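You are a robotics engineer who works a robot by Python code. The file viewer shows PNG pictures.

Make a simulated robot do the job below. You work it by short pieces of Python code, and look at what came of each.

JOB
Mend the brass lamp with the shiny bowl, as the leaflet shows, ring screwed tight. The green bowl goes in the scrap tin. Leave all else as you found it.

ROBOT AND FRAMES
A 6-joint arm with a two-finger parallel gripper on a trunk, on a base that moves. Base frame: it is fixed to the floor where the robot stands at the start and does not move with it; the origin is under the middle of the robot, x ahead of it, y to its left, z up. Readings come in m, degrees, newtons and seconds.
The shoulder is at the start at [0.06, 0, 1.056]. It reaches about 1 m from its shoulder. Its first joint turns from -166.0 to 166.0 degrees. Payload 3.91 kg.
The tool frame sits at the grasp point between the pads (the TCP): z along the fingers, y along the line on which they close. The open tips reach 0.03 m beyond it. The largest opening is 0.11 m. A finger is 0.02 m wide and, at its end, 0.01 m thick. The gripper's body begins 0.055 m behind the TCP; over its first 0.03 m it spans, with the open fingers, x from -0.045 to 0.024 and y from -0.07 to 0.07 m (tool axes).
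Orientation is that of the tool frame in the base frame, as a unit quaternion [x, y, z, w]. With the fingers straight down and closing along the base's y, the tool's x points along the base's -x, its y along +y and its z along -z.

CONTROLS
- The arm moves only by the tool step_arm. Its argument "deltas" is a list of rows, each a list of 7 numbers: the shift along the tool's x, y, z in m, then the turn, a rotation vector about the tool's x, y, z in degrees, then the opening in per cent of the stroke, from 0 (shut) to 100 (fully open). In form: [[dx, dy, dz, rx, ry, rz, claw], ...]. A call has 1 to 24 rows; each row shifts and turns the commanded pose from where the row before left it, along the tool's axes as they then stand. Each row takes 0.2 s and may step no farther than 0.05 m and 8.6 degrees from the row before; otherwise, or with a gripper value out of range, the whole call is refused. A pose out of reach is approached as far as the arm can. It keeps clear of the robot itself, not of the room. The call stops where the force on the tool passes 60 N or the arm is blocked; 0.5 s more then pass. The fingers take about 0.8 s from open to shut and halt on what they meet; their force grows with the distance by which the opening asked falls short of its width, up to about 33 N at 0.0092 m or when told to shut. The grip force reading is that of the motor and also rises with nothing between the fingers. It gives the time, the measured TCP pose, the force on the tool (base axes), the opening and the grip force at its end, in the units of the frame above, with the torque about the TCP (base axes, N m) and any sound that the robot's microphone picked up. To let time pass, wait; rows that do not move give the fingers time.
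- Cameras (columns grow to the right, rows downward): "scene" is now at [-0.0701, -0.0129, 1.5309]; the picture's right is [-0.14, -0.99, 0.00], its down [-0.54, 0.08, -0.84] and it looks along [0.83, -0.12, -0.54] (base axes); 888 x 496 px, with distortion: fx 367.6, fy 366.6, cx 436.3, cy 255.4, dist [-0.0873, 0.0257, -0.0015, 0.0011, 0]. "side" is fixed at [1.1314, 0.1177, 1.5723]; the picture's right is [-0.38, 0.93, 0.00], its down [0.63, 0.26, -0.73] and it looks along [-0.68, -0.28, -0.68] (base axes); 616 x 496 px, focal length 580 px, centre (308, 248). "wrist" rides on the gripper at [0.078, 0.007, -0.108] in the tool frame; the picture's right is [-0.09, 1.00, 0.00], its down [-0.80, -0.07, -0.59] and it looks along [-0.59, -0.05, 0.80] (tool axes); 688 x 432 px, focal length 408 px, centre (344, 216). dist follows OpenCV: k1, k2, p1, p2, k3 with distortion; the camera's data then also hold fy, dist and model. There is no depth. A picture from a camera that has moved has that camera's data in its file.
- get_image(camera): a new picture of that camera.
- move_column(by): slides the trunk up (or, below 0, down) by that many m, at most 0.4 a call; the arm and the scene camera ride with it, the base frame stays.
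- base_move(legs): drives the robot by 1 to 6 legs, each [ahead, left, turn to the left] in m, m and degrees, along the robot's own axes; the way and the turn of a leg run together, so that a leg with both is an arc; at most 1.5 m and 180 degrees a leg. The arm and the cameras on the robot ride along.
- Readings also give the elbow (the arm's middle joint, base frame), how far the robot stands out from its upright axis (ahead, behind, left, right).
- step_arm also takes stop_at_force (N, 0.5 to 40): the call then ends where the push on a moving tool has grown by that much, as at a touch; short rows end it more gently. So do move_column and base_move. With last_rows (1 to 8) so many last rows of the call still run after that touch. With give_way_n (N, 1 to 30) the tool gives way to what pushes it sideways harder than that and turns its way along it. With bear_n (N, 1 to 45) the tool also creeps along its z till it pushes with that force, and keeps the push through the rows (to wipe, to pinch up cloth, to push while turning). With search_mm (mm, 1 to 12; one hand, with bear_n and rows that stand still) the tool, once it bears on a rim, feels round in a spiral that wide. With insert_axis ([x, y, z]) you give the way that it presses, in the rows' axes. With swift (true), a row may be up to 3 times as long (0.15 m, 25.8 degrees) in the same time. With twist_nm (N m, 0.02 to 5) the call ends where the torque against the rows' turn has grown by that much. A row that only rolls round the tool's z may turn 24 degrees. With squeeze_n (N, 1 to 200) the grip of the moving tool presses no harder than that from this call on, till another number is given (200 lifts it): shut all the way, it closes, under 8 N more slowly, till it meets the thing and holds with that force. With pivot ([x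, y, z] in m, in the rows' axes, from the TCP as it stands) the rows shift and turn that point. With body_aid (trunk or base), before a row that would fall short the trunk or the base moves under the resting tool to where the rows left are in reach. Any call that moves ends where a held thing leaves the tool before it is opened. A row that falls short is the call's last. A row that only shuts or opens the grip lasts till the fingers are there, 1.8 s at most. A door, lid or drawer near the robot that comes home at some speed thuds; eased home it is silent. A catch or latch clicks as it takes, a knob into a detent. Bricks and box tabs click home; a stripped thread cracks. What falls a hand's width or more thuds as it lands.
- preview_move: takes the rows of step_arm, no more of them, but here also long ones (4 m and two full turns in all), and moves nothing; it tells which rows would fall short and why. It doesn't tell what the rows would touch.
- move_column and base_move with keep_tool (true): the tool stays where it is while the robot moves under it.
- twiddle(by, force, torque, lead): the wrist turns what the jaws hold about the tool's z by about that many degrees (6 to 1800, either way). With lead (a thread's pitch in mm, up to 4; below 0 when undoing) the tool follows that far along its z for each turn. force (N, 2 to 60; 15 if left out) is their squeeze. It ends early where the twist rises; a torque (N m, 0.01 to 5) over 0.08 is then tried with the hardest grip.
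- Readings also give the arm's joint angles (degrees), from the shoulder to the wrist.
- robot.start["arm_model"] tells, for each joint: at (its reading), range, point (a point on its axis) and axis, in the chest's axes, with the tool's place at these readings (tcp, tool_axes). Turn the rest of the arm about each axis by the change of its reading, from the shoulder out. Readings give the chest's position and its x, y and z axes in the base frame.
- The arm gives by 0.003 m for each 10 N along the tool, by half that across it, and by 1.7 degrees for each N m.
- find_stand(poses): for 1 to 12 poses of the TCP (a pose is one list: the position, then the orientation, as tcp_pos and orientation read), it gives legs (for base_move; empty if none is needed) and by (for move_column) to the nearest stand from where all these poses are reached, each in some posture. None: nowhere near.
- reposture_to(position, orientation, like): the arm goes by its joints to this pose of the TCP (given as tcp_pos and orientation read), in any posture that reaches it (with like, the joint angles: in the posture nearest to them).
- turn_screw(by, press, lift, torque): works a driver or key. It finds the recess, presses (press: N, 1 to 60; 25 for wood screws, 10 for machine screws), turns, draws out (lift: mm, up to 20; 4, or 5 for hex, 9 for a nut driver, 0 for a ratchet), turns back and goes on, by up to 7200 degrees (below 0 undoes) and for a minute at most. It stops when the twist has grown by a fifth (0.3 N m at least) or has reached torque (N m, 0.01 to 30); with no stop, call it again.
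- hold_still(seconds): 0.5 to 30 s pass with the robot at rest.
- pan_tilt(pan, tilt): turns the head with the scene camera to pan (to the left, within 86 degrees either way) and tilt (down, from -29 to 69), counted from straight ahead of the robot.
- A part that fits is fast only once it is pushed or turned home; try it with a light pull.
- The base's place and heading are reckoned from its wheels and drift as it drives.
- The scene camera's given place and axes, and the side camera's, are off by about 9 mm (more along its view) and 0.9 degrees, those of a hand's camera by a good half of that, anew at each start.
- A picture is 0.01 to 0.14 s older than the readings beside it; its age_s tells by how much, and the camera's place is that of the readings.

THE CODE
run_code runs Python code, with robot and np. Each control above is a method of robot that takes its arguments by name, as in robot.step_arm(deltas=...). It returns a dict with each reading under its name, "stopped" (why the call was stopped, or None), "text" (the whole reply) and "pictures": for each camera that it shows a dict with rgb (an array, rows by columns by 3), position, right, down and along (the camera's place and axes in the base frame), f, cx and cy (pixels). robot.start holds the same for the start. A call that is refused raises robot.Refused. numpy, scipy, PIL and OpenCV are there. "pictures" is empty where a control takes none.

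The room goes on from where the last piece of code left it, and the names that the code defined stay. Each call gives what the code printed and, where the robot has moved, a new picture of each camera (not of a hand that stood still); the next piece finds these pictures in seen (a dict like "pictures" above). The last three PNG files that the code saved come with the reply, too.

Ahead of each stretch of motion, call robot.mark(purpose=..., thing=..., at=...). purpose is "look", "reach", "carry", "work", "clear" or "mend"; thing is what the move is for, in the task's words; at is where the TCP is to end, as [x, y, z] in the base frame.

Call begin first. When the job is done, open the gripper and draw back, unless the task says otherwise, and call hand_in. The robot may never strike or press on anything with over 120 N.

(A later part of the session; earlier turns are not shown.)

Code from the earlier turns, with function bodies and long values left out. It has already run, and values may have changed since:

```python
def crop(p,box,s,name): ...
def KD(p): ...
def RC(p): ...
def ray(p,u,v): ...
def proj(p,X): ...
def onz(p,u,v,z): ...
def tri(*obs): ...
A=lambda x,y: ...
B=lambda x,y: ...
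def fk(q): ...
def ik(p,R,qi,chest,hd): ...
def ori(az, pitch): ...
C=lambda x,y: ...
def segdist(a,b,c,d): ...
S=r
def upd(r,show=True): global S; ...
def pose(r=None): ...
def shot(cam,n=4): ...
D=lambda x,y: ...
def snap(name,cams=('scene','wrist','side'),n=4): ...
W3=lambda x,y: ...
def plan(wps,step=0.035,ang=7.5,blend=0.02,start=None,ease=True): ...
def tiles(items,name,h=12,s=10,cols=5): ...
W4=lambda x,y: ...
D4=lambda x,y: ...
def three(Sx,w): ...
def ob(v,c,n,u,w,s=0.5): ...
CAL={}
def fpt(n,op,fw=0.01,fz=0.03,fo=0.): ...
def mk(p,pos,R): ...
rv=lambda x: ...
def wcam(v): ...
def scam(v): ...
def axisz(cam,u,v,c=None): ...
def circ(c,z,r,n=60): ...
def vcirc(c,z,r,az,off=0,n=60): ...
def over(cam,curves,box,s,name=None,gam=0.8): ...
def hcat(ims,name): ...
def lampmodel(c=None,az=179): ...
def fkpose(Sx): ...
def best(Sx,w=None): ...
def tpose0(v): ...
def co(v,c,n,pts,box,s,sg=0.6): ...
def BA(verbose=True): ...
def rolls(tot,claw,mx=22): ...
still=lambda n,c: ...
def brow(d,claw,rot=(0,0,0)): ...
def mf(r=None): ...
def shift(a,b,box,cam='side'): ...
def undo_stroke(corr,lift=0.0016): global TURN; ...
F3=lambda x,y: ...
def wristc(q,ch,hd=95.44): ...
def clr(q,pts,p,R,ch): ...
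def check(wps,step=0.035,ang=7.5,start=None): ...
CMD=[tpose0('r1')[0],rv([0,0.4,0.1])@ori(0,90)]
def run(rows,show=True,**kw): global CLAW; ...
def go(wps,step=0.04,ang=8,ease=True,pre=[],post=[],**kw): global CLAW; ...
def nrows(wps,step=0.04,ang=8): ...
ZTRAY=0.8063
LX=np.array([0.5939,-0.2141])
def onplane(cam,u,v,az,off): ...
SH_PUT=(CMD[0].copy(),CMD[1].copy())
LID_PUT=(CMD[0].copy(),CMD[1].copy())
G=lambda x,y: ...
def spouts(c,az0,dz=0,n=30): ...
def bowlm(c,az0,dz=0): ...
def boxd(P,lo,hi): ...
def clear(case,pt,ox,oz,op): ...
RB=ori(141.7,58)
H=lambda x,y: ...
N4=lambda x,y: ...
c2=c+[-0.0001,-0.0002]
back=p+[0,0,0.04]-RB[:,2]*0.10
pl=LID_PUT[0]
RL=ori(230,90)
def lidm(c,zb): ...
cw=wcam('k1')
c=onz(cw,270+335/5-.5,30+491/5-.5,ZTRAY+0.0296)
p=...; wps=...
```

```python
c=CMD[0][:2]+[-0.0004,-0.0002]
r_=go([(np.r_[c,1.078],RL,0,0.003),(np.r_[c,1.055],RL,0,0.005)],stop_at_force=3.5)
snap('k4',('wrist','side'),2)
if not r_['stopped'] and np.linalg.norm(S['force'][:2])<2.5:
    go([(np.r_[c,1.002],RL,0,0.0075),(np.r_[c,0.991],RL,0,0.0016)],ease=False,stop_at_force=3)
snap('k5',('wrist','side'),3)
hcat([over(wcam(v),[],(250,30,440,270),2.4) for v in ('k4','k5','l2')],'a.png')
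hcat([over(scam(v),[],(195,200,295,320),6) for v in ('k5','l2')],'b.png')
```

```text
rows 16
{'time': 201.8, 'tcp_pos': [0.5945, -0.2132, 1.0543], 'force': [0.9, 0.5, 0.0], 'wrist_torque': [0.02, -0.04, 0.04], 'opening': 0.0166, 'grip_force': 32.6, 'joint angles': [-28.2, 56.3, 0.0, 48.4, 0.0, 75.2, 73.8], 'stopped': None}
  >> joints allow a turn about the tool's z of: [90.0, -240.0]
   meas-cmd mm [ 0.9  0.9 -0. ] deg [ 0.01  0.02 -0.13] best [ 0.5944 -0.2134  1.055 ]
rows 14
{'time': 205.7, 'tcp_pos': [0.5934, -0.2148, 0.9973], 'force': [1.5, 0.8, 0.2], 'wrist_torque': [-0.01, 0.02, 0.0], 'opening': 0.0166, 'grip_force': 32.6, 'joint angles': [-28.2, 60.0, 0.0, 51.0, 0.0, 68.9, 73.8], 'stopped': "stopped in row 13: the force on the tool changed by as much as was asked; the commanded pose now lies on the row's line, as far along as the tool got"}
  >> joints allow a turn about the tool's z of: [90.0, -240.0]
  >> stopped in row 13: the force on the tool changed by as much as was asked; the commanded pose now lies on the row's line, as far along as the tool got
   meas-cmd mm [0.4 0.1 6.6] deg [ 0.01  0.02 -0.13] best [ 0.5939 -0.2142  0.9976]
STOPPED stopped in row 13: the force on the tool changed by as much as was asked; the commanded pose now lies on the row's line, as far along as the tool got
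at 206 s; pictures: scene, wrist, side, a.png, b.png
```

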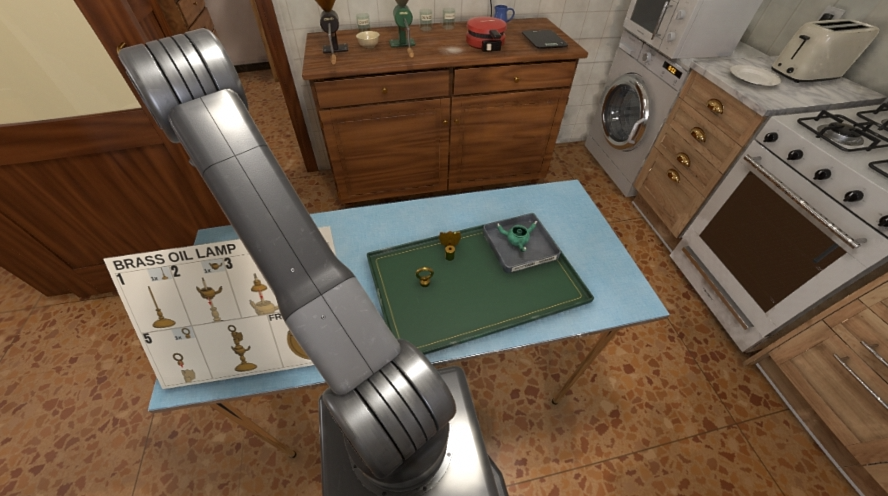

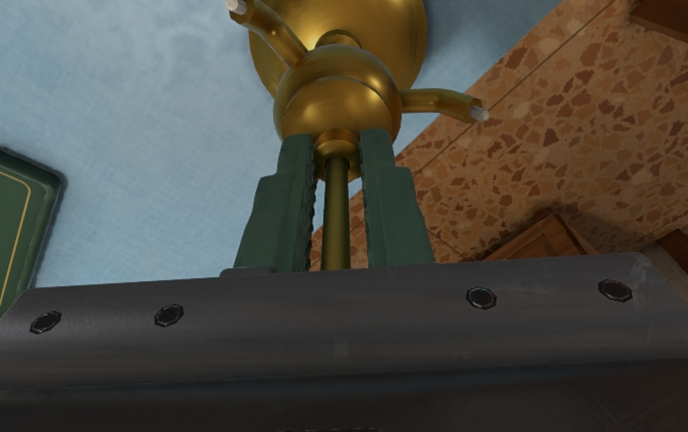

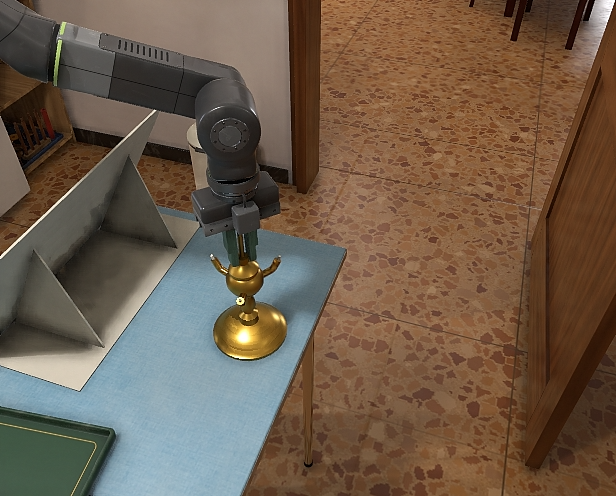

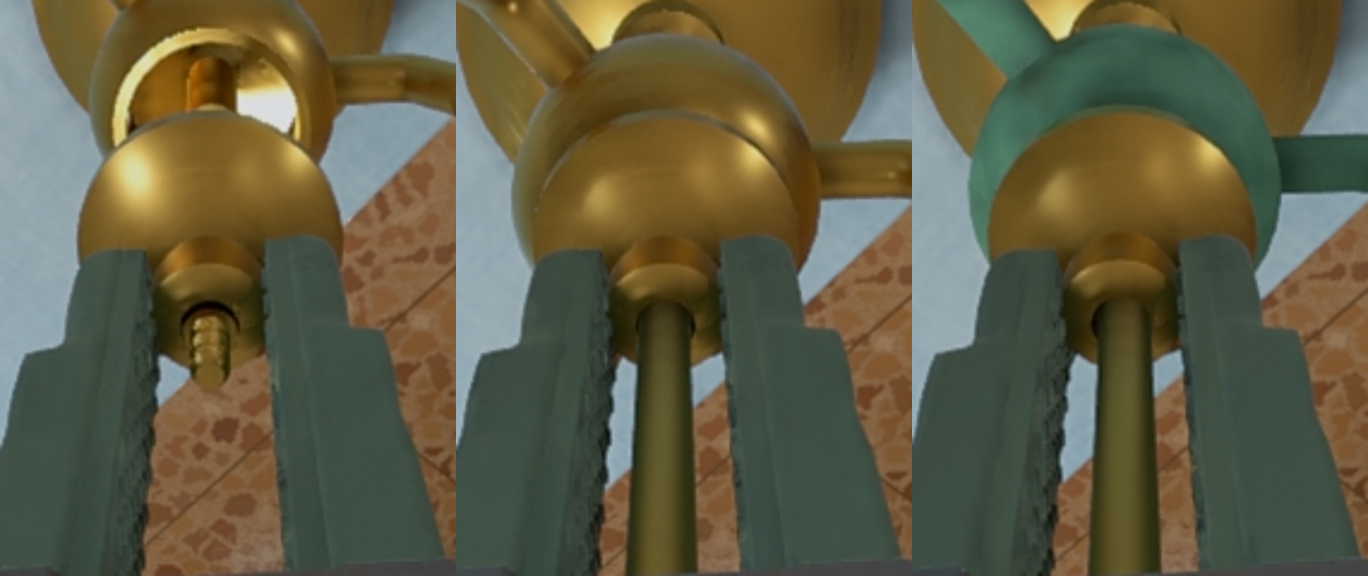

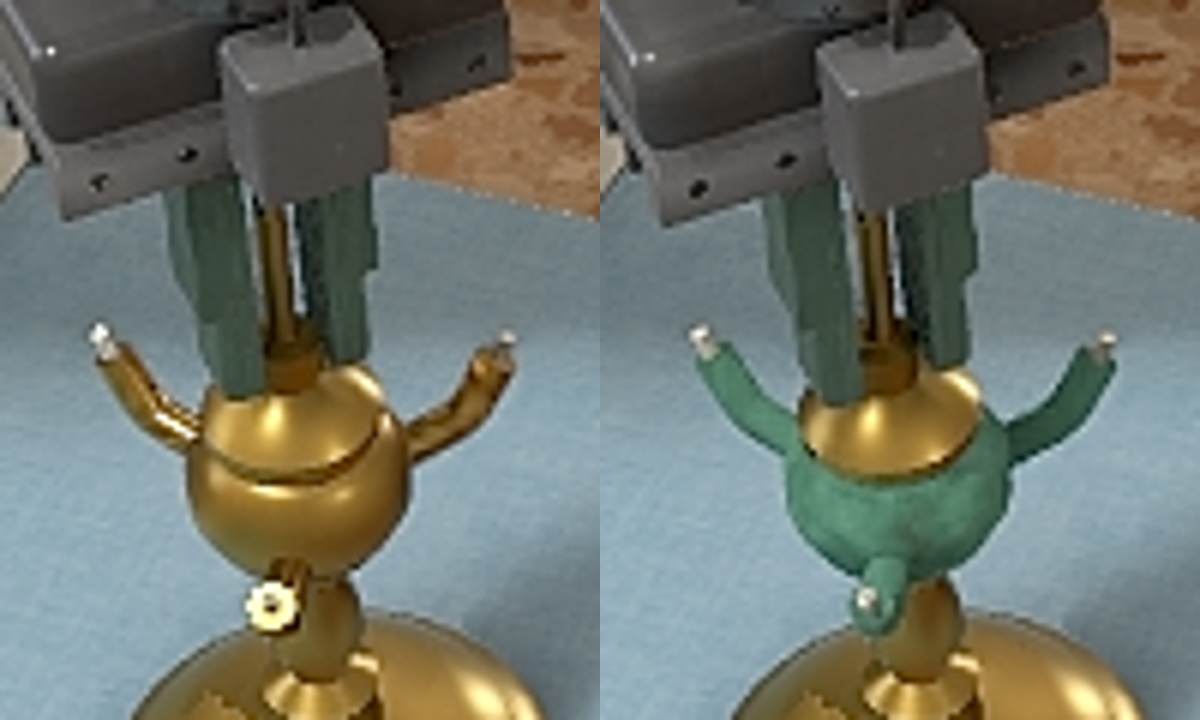

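```python
p=CMD[0].copy()
robot.mark(purpose="clear",thing="the lid",at=[float(v) for v in p+[0,0,0.10]])
go([(p+[0,0,0.10],RL,38,0.028)],pre=still(1,32))
snap('k6',('wrist','side'),3)
ps=SH_PUT[0];RH=ori(261,90)
robot.mark(purpose="reach",thing="the shield",at=[float(v) for v in ps])
wps=[(CMD[0]+[0.01,0,0.02],RL,40),([0.92,-0.265,1.08],ori(252,90),42),(ps+[-0.015,0.005,0.135],RH,42),(ps+[0,0,0.09],RH,42),(ps+[0,0,0.045],RH,42,0.025)]
go(wps,0.045)
snap('h1')
m=[circ(ps[:2],ZTRAY+0.0354,0.0044,16),circ(ps[:2],ZTRAY+0.0354,0.012,30)]
hcat([over(wcam('h1'),m,(265,70,435,280),4),over(scam('h1'),lidm(LX,0.945),(200,210,300,335),6)],'a.png')
over(wcam('k6'),lidm(LX,0.945)+[spouts(LX,141.7,n=12)],(250,0,460,130),5,'b.png')
```

```text
rows 7
{'time': 207.8, 'tcp_pos': [0.5936, -0.2142, 1.0963], 'force': [0.2, 0.1, 0.0], 'wrist_torque': [-0.01, 0.02, -0.01], 'opening': 0.0397, 'grip_force': 0.0, 'joint angles': [-28.3, 54.1, 0.0, 45.6, -0.1, 80.3, 73.8], 'stopped': None}
  >> joints allow a turn about the tool's z of: [90.0, -240.0]
   meas-cmd mm [-0.2 -0.1 -0.3] deg [-0.07 -0.15 -0.07] best [ 0.5937 -0.2143  1.0972]
rows 17
{'time': 212.2, 'tcp_pos': [1.0574, -0.3335, 0.8899], 'force': [-0.8, -0.1, -0.1], 'wrist_torque': [-0.01, 0.0, 0.01], 'opening': 0.0468, 'grip_force': 0.1, 'joint angles': [15.4, 53.8, 0.0, 90.0, 0.1, 36.1, -0.9], 'stopped': None}
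  >> joints allow a turn about the tool's z of: [170.0, -170.0]
   meas-cmd mm [-1.   0.5 -1.7] deg [ 0.03  0.05 -0.12] best [ 1.058  -0.3338  0.8892]
at 212 s; pictures: scene, wrist, side, a.png, b.png
```

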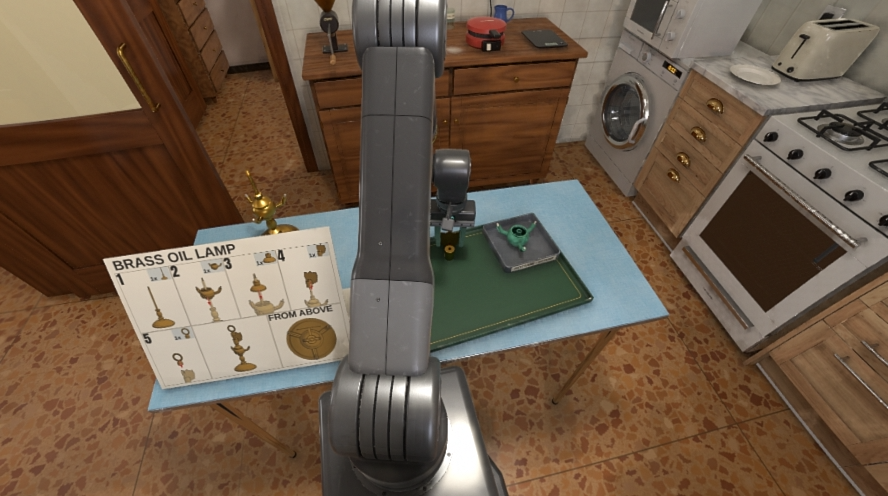

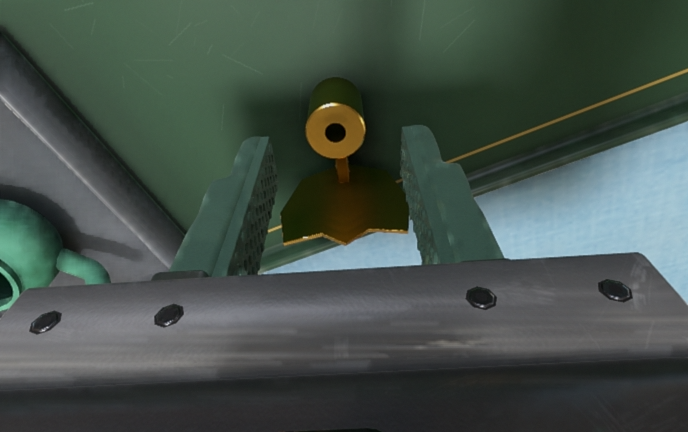

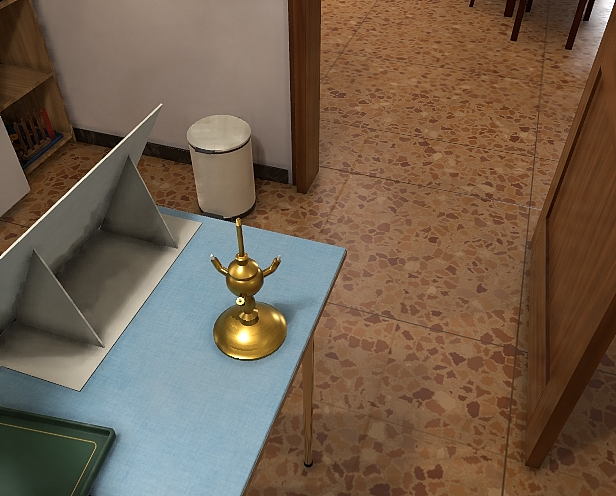

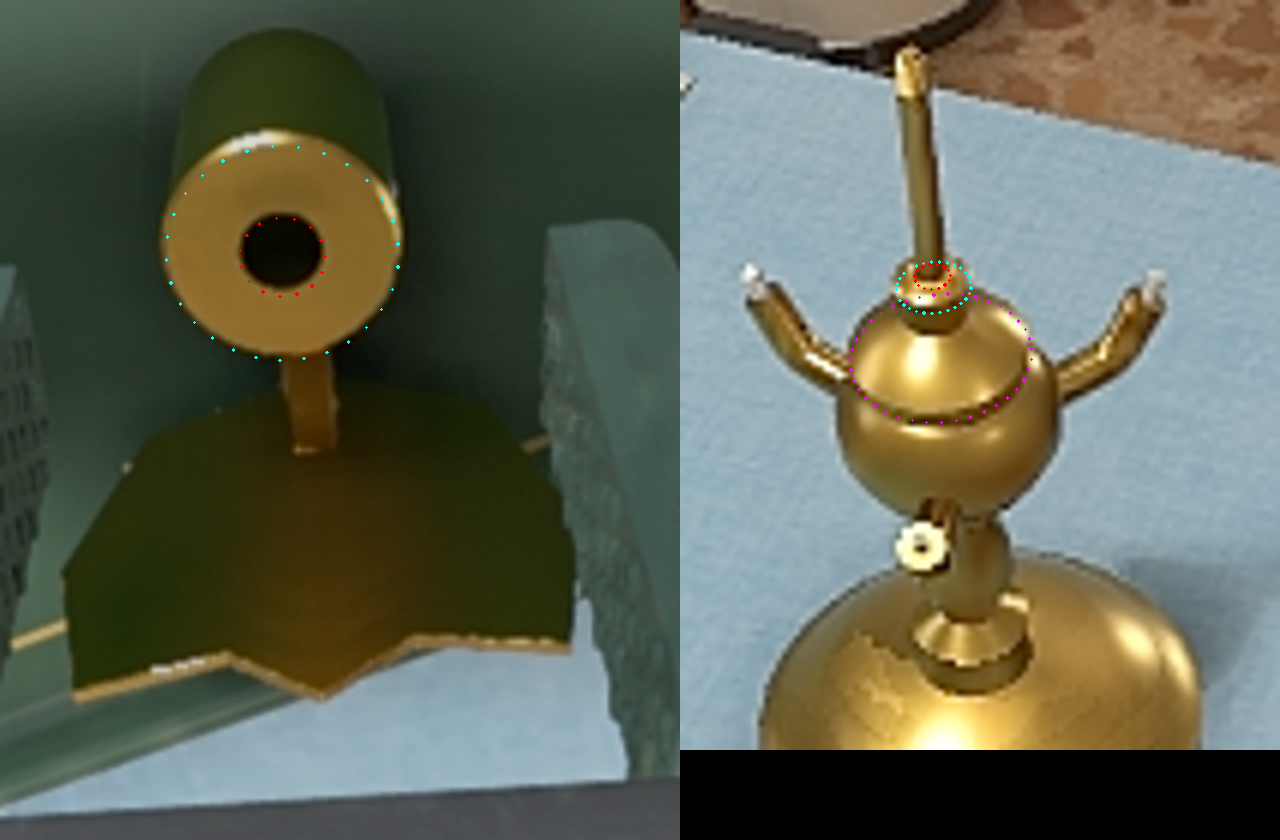

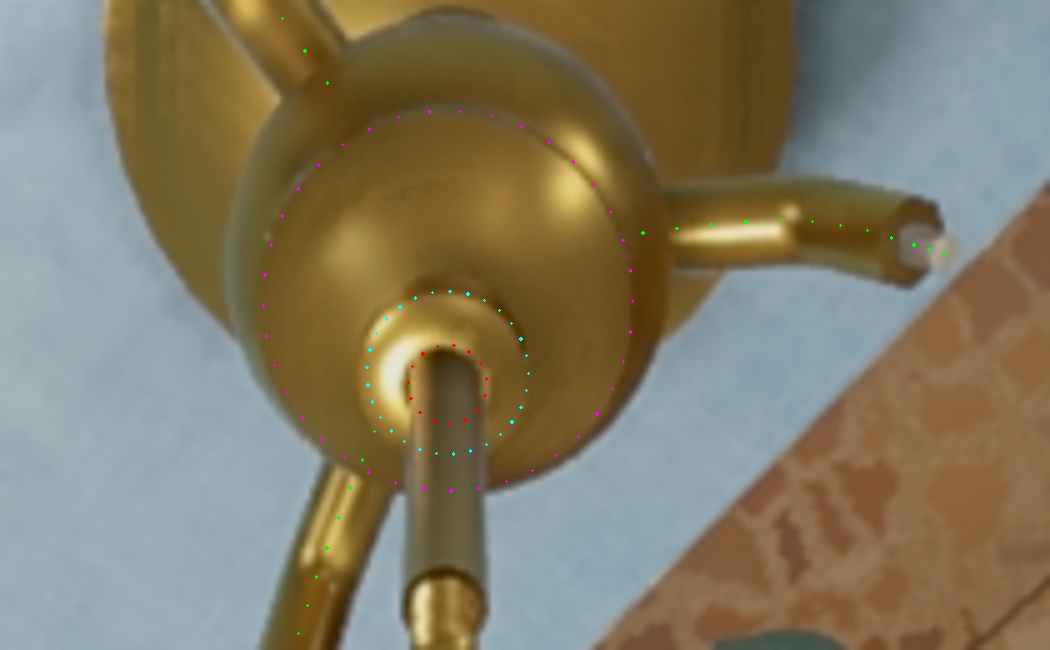

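```python
cw=wcam('h1');Hh=lambda x,y:(265+x/4-.5,70+y/4-.5)
c=onz(cw,*Hh(282,251),ZTRAY+0.0354);a=onz(cw,*Hh(75,698),ZTRAY+0.061);b=onz(cw,*Hh(571,650),ZTRAY+0.061)
azp=np.degrees(np.arctan2(*(a-b)[1::-1]))+90;dd=((a+b)/2-c);print(c,azp,np.degrees(np.arctan2(dd[1],dd[0])))
CMD[0]=tpose0('h1')[0]
go([(np.r_[c[:2],0.865],RH,36),(np.r_[c[:2],0.846],RH,32)],step=0.015,post=still(3,0))
snap('h2',('wrist',),3)
print('shield in hand vs before',shift('s5','h2',(304,155,372,222),'wrist'))
if 0.022<S['opening']<0.026:
    robot.mark(purpose="carry",thing="the shield, onto the lamp's rod",at=[0.594,-0.214,1.0145])
    p=CMD[0].copy();RH2=ori(261+np.clip(81.7-azp,-5,5),90)
    wps=[(p+[0,0,0.03],RH,0,0.02),(p+[0,0,0.12],RH,0),([0.92,-0.265,1.09],RH2,0),([0.66,-0.222,1.125],RH2,0),(np.r_[LX,1.12],RH2,0,0.03),(np.r_[LX,1.0943],RH2,0,0.015)]
    go(wps,0.045)
    snap('h3')
    hcat([over(wcam(v),[],(230,0,490,280),2.6) for v in ('h3','s3')],'a.png')
    hcat([over(scam(v),[],(195,150,295,300),6) for v in ('h3','s3')],'b.png')
```

```text
[ 1.0589 -0.335   0.8417] 83.29196094123816 82.59840076847749
rows 8
{'time': 214.6, 'tcp_pos': [1.0584, -0.3346, 0.8463], 'force': [0.1, 0.3, 0.7], 'wrist_torque': [-0.01, -0.01, -0.02], 'opening': 0.0239, 'grip_force': 32.6, 'joint angles': [15.4, 59.0, 0.0, 89.3, 0.3, 31.7, -1.1], 'stopped': None}
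  >> mean force: [-0.55, -0.14, 0.18]
  >> joints allow a turn about the tool's z of: [170.0, -170.0]
   meas-cmd mm [-0.6  0.3  0. ] deg [-0.08  0.2  -0.1 ] best [ 1.0582 -0.3347  0.846 ]
shield in hand vs before [ 0.02 -0.61]
rows 20
{'time': 219.6, 'tcp_pos': [0.5942, -0.2155, 1.0951], 'force': [0.4, 0.0, -1.6], 'wrist_torque': [-0.01, 0.0, 0.02], 'opening': 0.0239, 'grip_force': 32.8, 'joint angles': [-28.1, 54.1, 0.0, 45.9, 0.2, 79.9, 44.2], 'stopped': None}
  >> joints allow a turn about the tool's z of: [120.0, -210.0]
   meas-cmd mm [ 0.9 -1.2  1.2] deg [-0.11  0.19 -0.11] best [ 0.5948 -0.2153  1.0955]
at 220 s; pictures: scene, wrist, side, a.png, b.png
```

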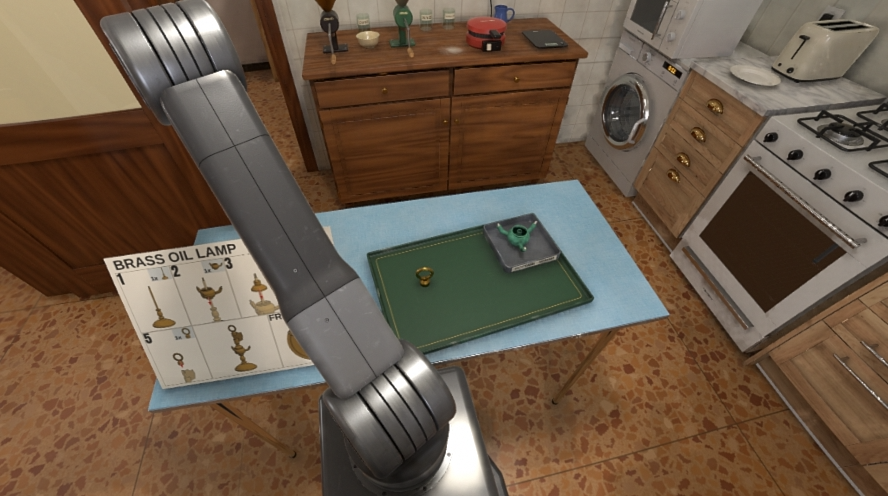

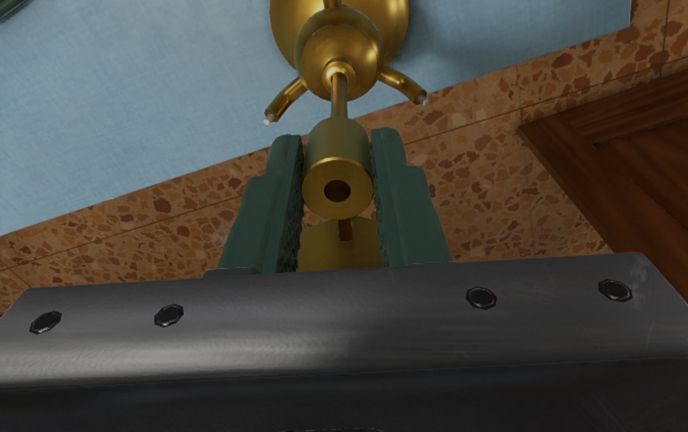

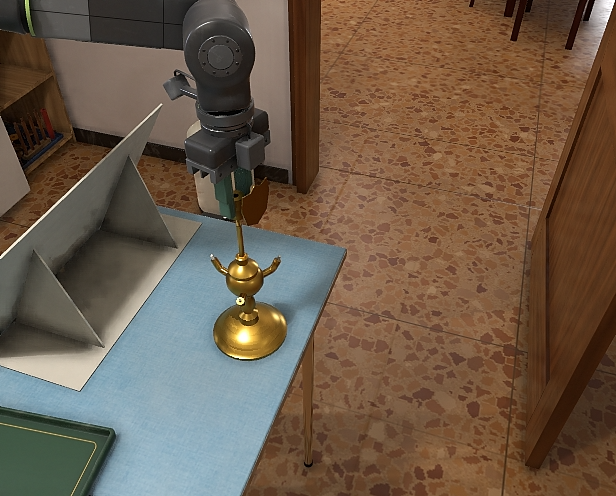

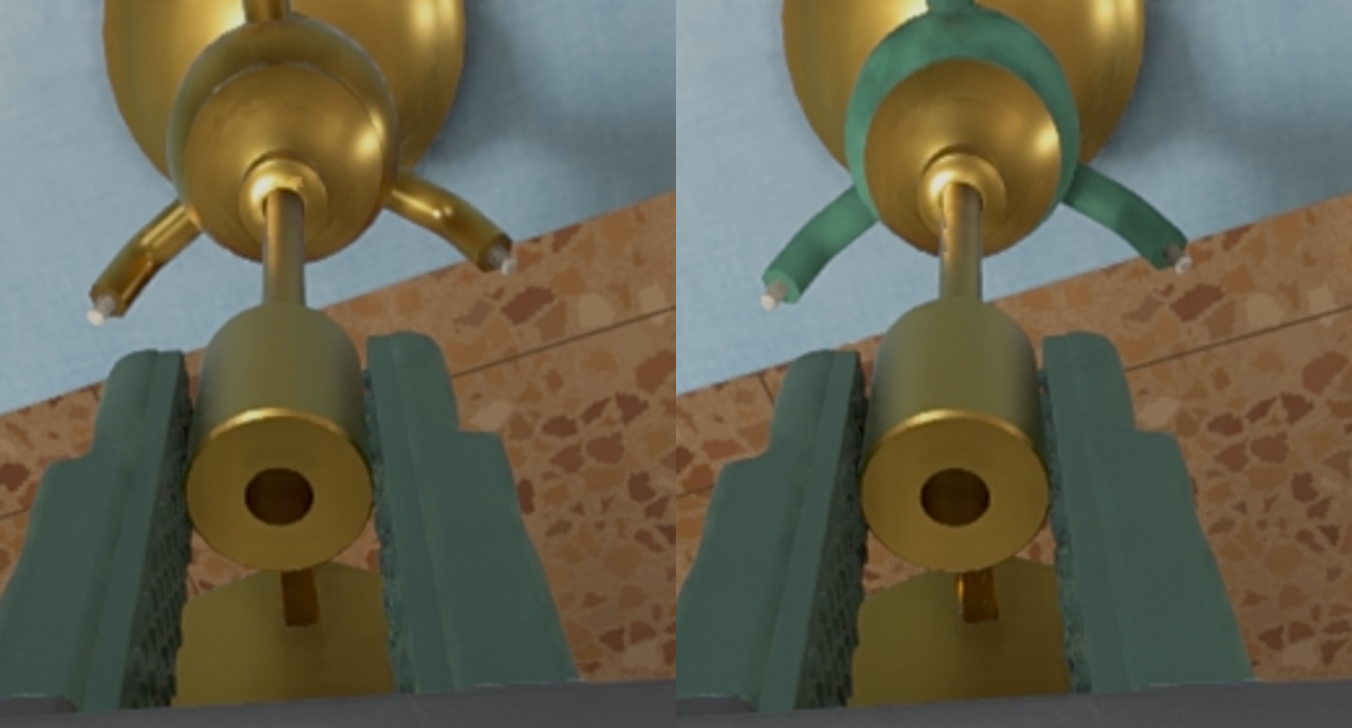

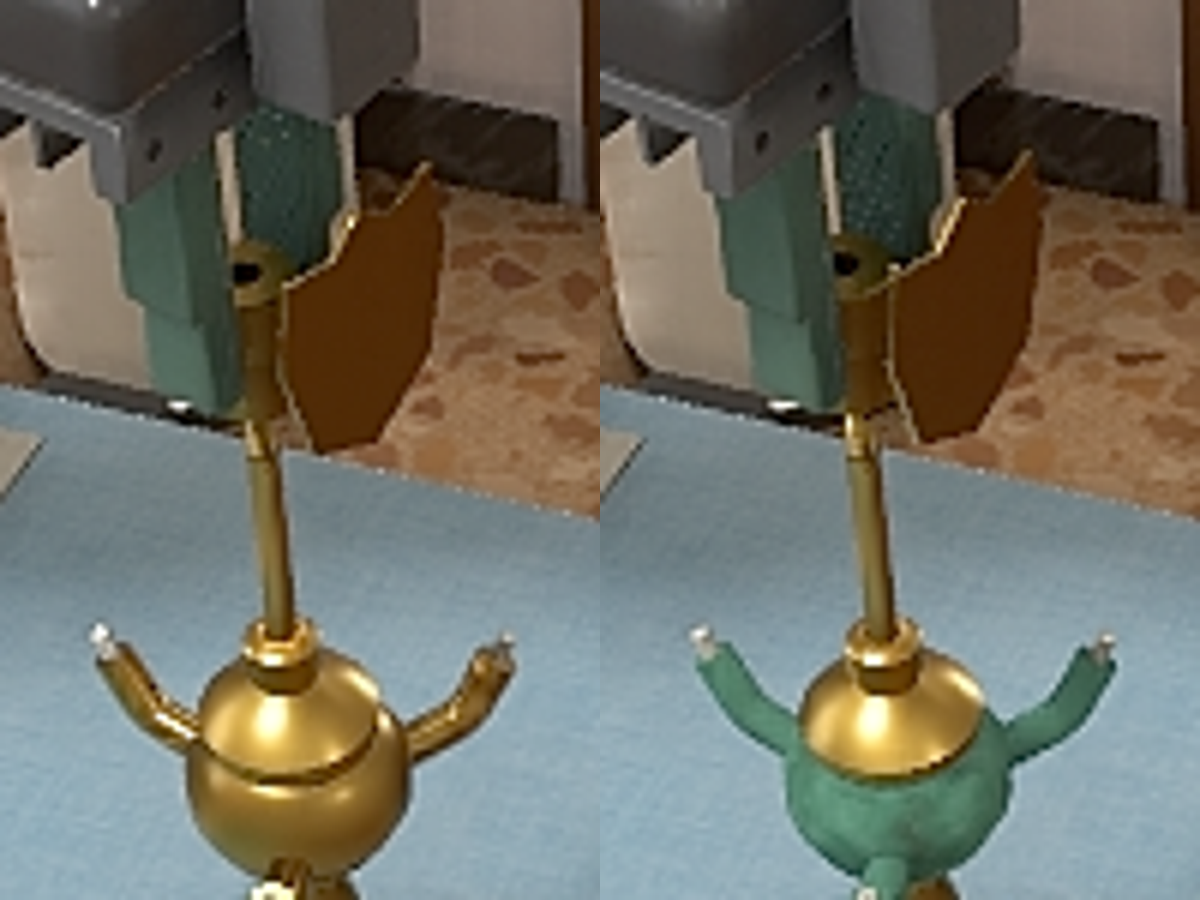

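```python
cw=wcam('h3');ph=tpose0('h3')[0]
hole=onz(cw,230+279/2.6-.5,497/2.6-.5,ph[2]-0.0043);print(hole,hole[:2]-LX)
CMD[0]=ph;c=ph[:2]+[-0.001,0.0013]
r_=go([(np.r_[c,1.09],RH2,0,0.003),(np.r_[c,1.068],RH2,0,0.003),(np.r_[c,1.043],RH2,0,0.005)],stop_at_force=3.5)
snap('h4',('wrist','side'),2)
if not r_['stopped'] and np.linalg.norm(S['force'][:2])<2.5:
    go([(np.r_[c,1.021],RH2,0,0.005),(np.r_[c,1.009],RH2,0,0.0016)],ease=False,stop_at_force=3)
snap('h5',('wrist','side'),3)
hcat([over(wcam(v),[],(250,40,440,280),2.4) for v in ('h4','h5','s2')],'a.png')
hcat([over(scam(v),[],(195,200,295,320),6) for v in ('h5','s2')],'b.png')
```

```text
[ 0.595  -0.2161  1.091 ] [ 0.0011 -0.002 ]
rows 17
{'time': 221.3, 'tcp_pos': [0.5932, -0.2127, 1.0866], 'force': [-0.8, -0.2, -1.0], 'wrist_torque': [-0.04, 0.01, -0.04], 'opening': 0.0239, 'grip_force': 33.3, 'joint angles': [-28.1, 54.8, 0.0, 45.8, 0.2, 79.3, 44.2], 'stopped': "stopped in row 6: the force on the tool changed by as much as was asked; the commanded pose now lies on the row's line, as far along as the tool got"}
  >> joints allow a turn about the tool's z of: [120.0, -210.0]
  >> stopped in row 6: the force on the tool changed by as much as was asked; the commanded pose now lies on the row's line, as far along as the tool got
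   meas-cmd mm [-0.6  1.2 44.4] deg [-0.11  0.18 -0.12] best [ 0.5936 -0.2129  1.0874]
STOPPED stopped in row 6: the force on the tool changed by as much as was asked; the commanded pose now lies on the row's line, as far along as the tool got
at 221 s; pictures: scene, wrist, side, a.png, b.png
```

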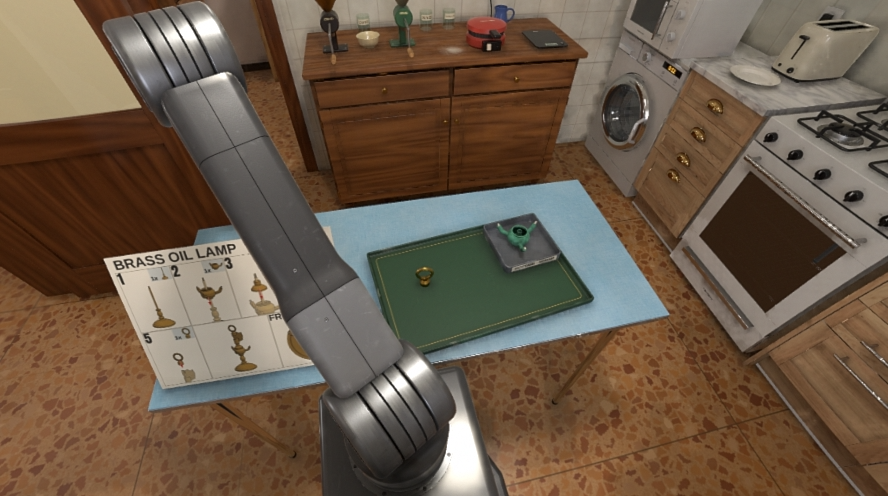

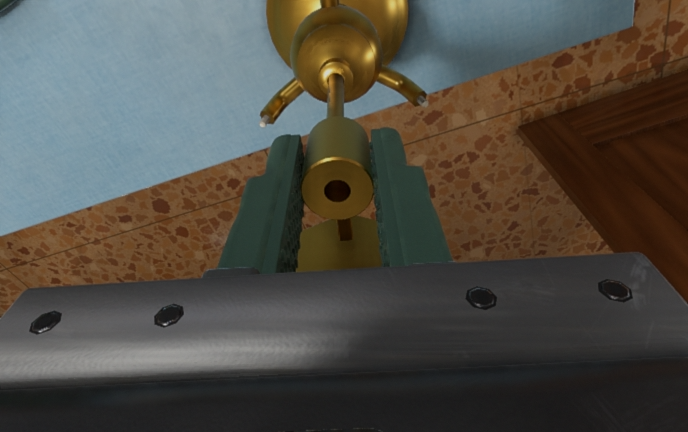

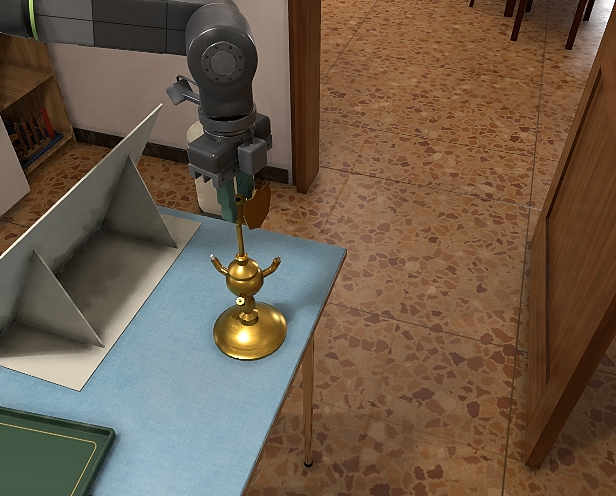

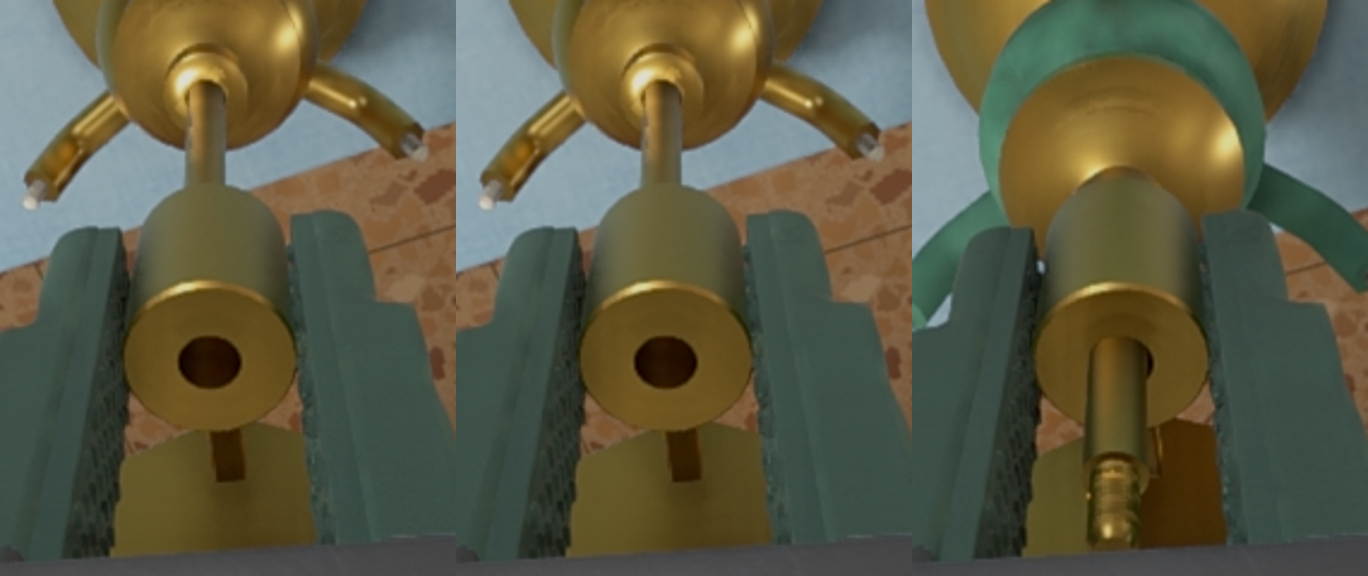

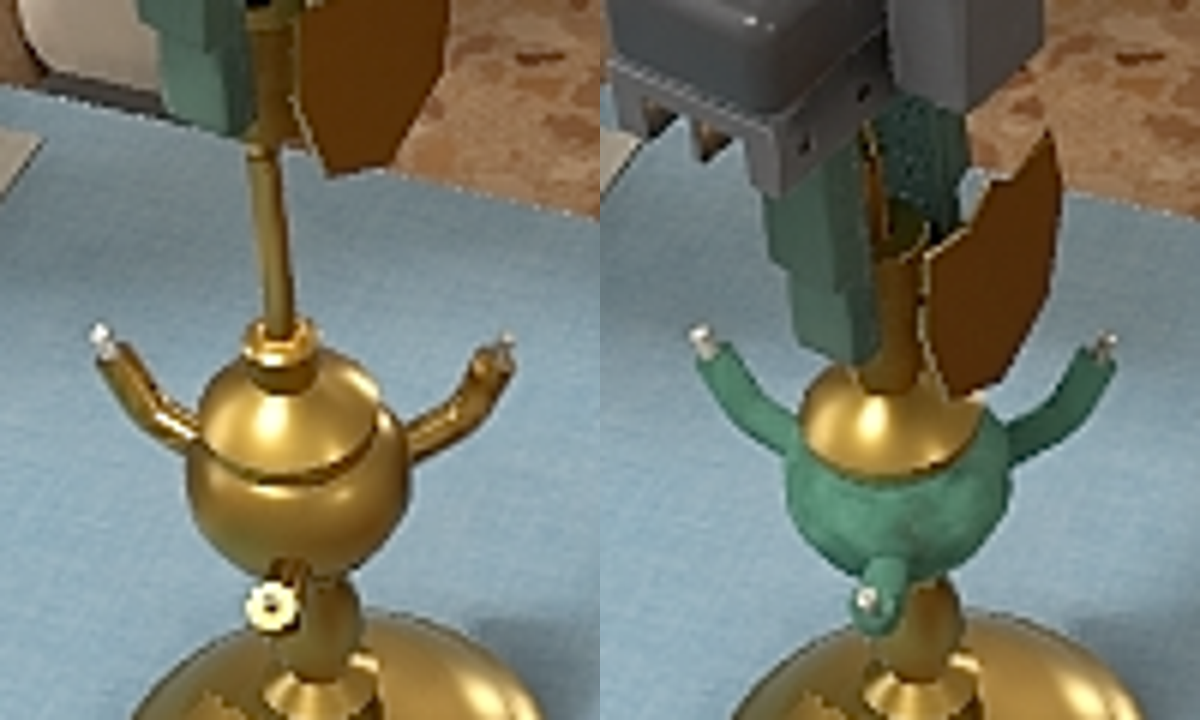

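```python
def mm(v,c=None):
    ph=tpose0(v)[0];cw=wcam(v);h=onz(cw,*HOLE[v],ph[2]-0.0043);c=LX if c is None else c
    rod=[np.c_[np.full(14,c[0]+s*0.0036),np.full(14,c[1]-s*.0006),np.linspace(0.975,1.046,14)] for s in (-1,1)]
    print(v,ph,'hole-LX',((h[:2]-LX)*1e3).round(1))
    return lidm(c,0.945)+[np.vstack(rod),circ(h,ph[2]-0.0396,0.012,40),circ(h,ph[2]-0.0048,0.012,40),spouts(c,141.7,n=6)]
HOLE={'h4':(250+210/2.4-.5,40+362/2.4-.5),'h3':(230+279/2.6-.5,497/2.6-.5),'s3':(230+(955-676)/2.6-.5,496.5/2.6-.5)}
hcat([over(wcam(v),mm(v),(295,15,385,225),5) for v in ('h3','h4','s3')],'a.png')
for a_,b_ in (('s3','h3'),('s3','h4'),('h3','h4')): print(a_,b_,'side hand',shift(a_,b_,(190,110,250,170)),'joint',shift(a_,b_,(195,20,250,90)))
print(proj(CAL['side'],[[.594,-.214,1.15],[.595,-.214,1.15],[.594,-.213,1.15],[.594,-.214,1.151]])-proj(CAL['side'],[[.594,-.214,1.15]]))
```

```text
h3 [ 0.5952 -0.2154  1.0953] hole-LX [ 1.1 -2. ]
h4 [ 0.5936 -0.213   1.0873] hole-LX [-0.6  0.2]
s3 [ 0.5936 -0.2143  1.0948] hole-LX [-0.4 -1. ]
s3 h3 side hand [-0.36  1.04] joint [0.35 1.95]
s3 h4 side hand [2.05 6.12] joint [3.29 8.53]
h3 h4 side hand [2.38 5.1 ] joint [2.91 6.56]
[[ 0.      0.    ]
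 [-0.3751  0.4125]
 [ 0.694   0.1742]
 [-0.0707 -0.657 ]]
at 221 s; pictures: a.png
```

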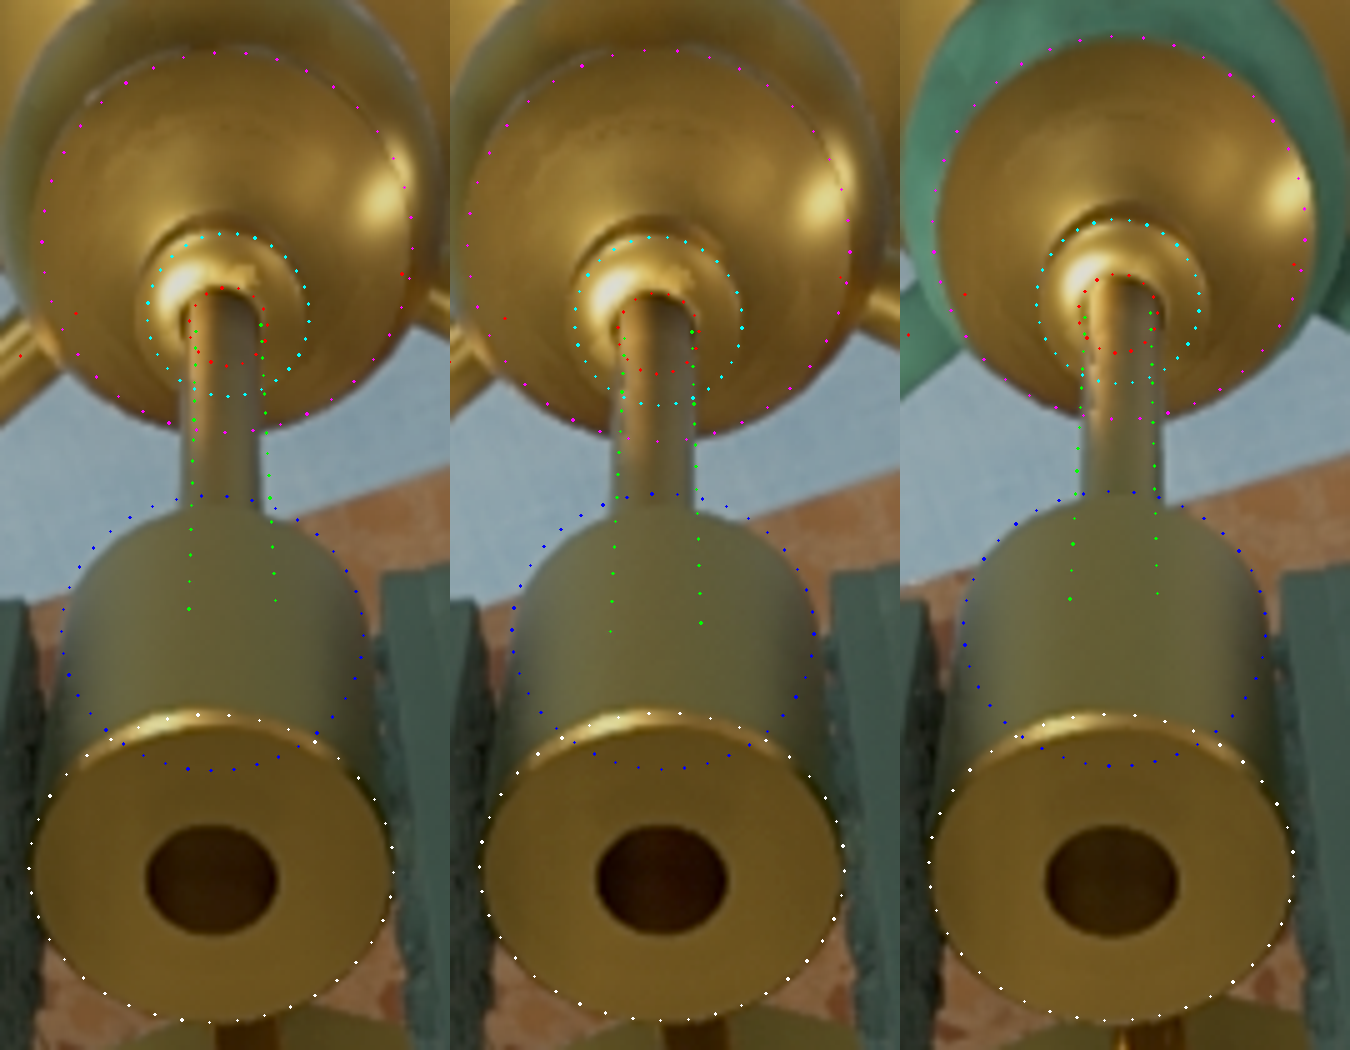

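```python
c=CMD[0][:2]+[0.0007,-0.0015];z0=CMD[0][2]
r_=go([(np.r_[c,z0+0.0003],RH2,0,0.001),(np.r_[c,z0-0.004],RH2,0,0.0015),(np.r_[c,1.07],RH2,0,0.0025),(np.r_[c,1.043],RH2,0,0.005)],ease=False,stop_at_force=3.5)
snap('h6',('wrist','side'),2)
HOLE['h6']=HOLE['h4']
hcat([over(wcam('h6'),mm('h6'),(295,35,385,245),5),over(scam('h6'),[],(195,180,295,320),6)],'a.png')
```

```text
rows 16
{'time': 224.9, 'tcp_pos': [0.594, -0.2153, 1.0422], 'force': [-0.3, 0.4, -1.3], 'wrist_torque': [-0.02, 0.01, 0.01], 'opening': 0.0239, 'grip_force': 32.9, 'joint angles': [-28.3, 56.8, 0.0, 49.7, -0.1, 73.3, 44.5], 'stopped': None}
  >> joints allow a turn about the tool's z of: [120.0, -210.0]
   meas-cmd mm [ 0.  -1.4 -0.7] deg [ 0.16 -0.01 -0.13] best [ 0.5944 -0.2158  1.0423]
h6 [ 0.5942 -0.216   1.0422] hole-LX [ 0.1 -2.7]
at 225 s; pictures: scene, wrist, side, a.png
```

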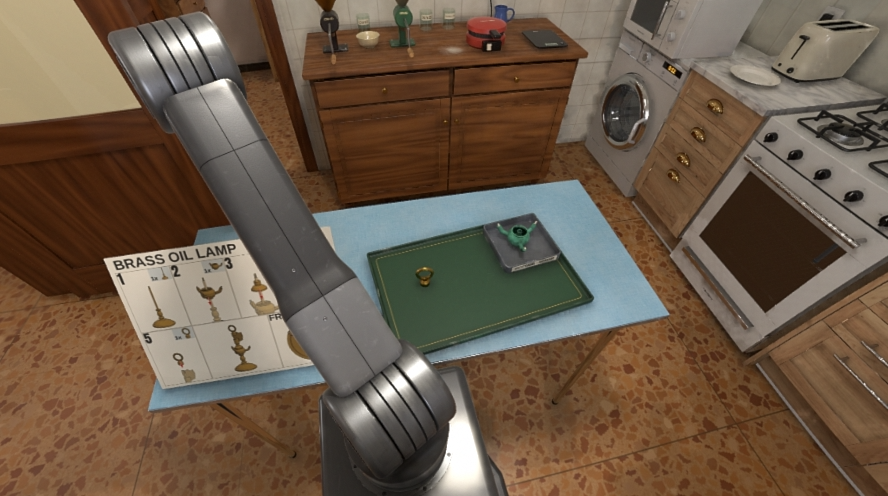

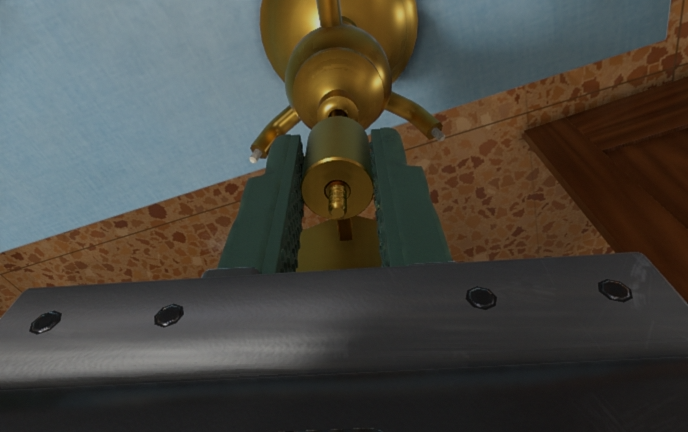

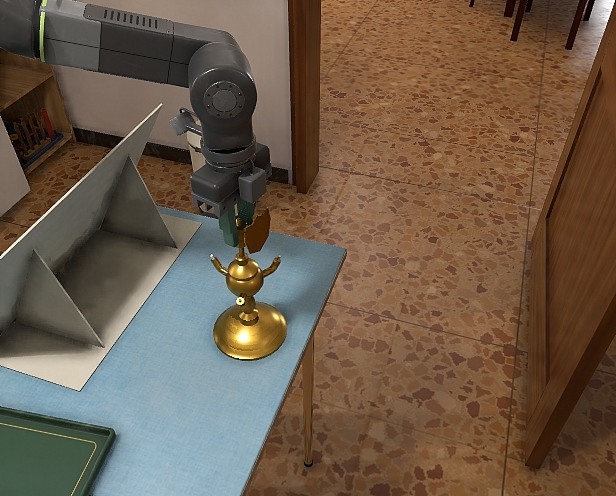

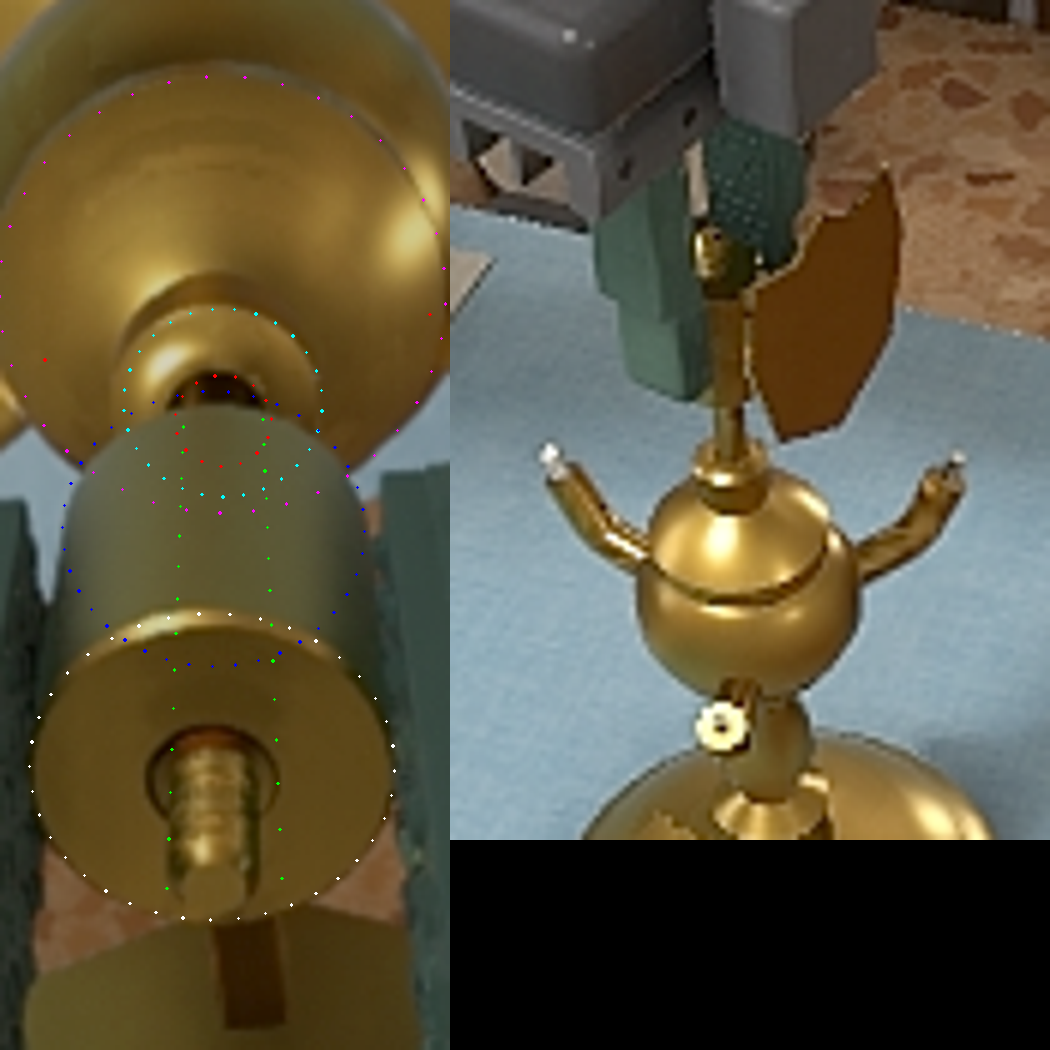

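```python
go([(np.r_[c,1.022],RH2,0,0.005),(np.r_[c,1.009],RH2,0,0.0016)],ease=False,stop_at_force=3)
snap('h7',('wrist','side'),3)
hcat([over(scam(v),[],(195,200,295,320),6) for v in ('h7','s2')],'b.png')
```

```text
rows 13
{'time': 227.5, 'tcp_pos': [0.593, -0.2152, 1.016], 'force': [0.7, 0.5, 1.3], 'wrist_torque': [-0.05, -0.05, 0.04], 'opening': 0.0239, 'grip_force': 32.7, 'joint angles': [-28.3, 58.5, 0.0, 50.7, -0.2, 70.6, 44.5], 'stopped': "stopped in row 11: the force on the tool changed by as much as was asked; the commanded pose now lies on the row's line, as far along as the tool got"}
  >> joints allow a turn about the tool's z of: [120.0, -210.0]
  >> stopped in row 11: the force on the tool changed by as much as was asked; the commanded pose now lies on the row's line, as far along as the tool got
   meas-cmd mm [-0.5 -1.1  7.6] deg [ 0.19 -0.04 -0.11] best [ 0.5939 -0.2155  1.0166]
STOPPED stopped in row 11: the force on the tool changed by as much as was asked; the commanded pose now lies on the row's line, as far along as the tool got
at 228 s; pictures: scene, wrist, side, b.png
```

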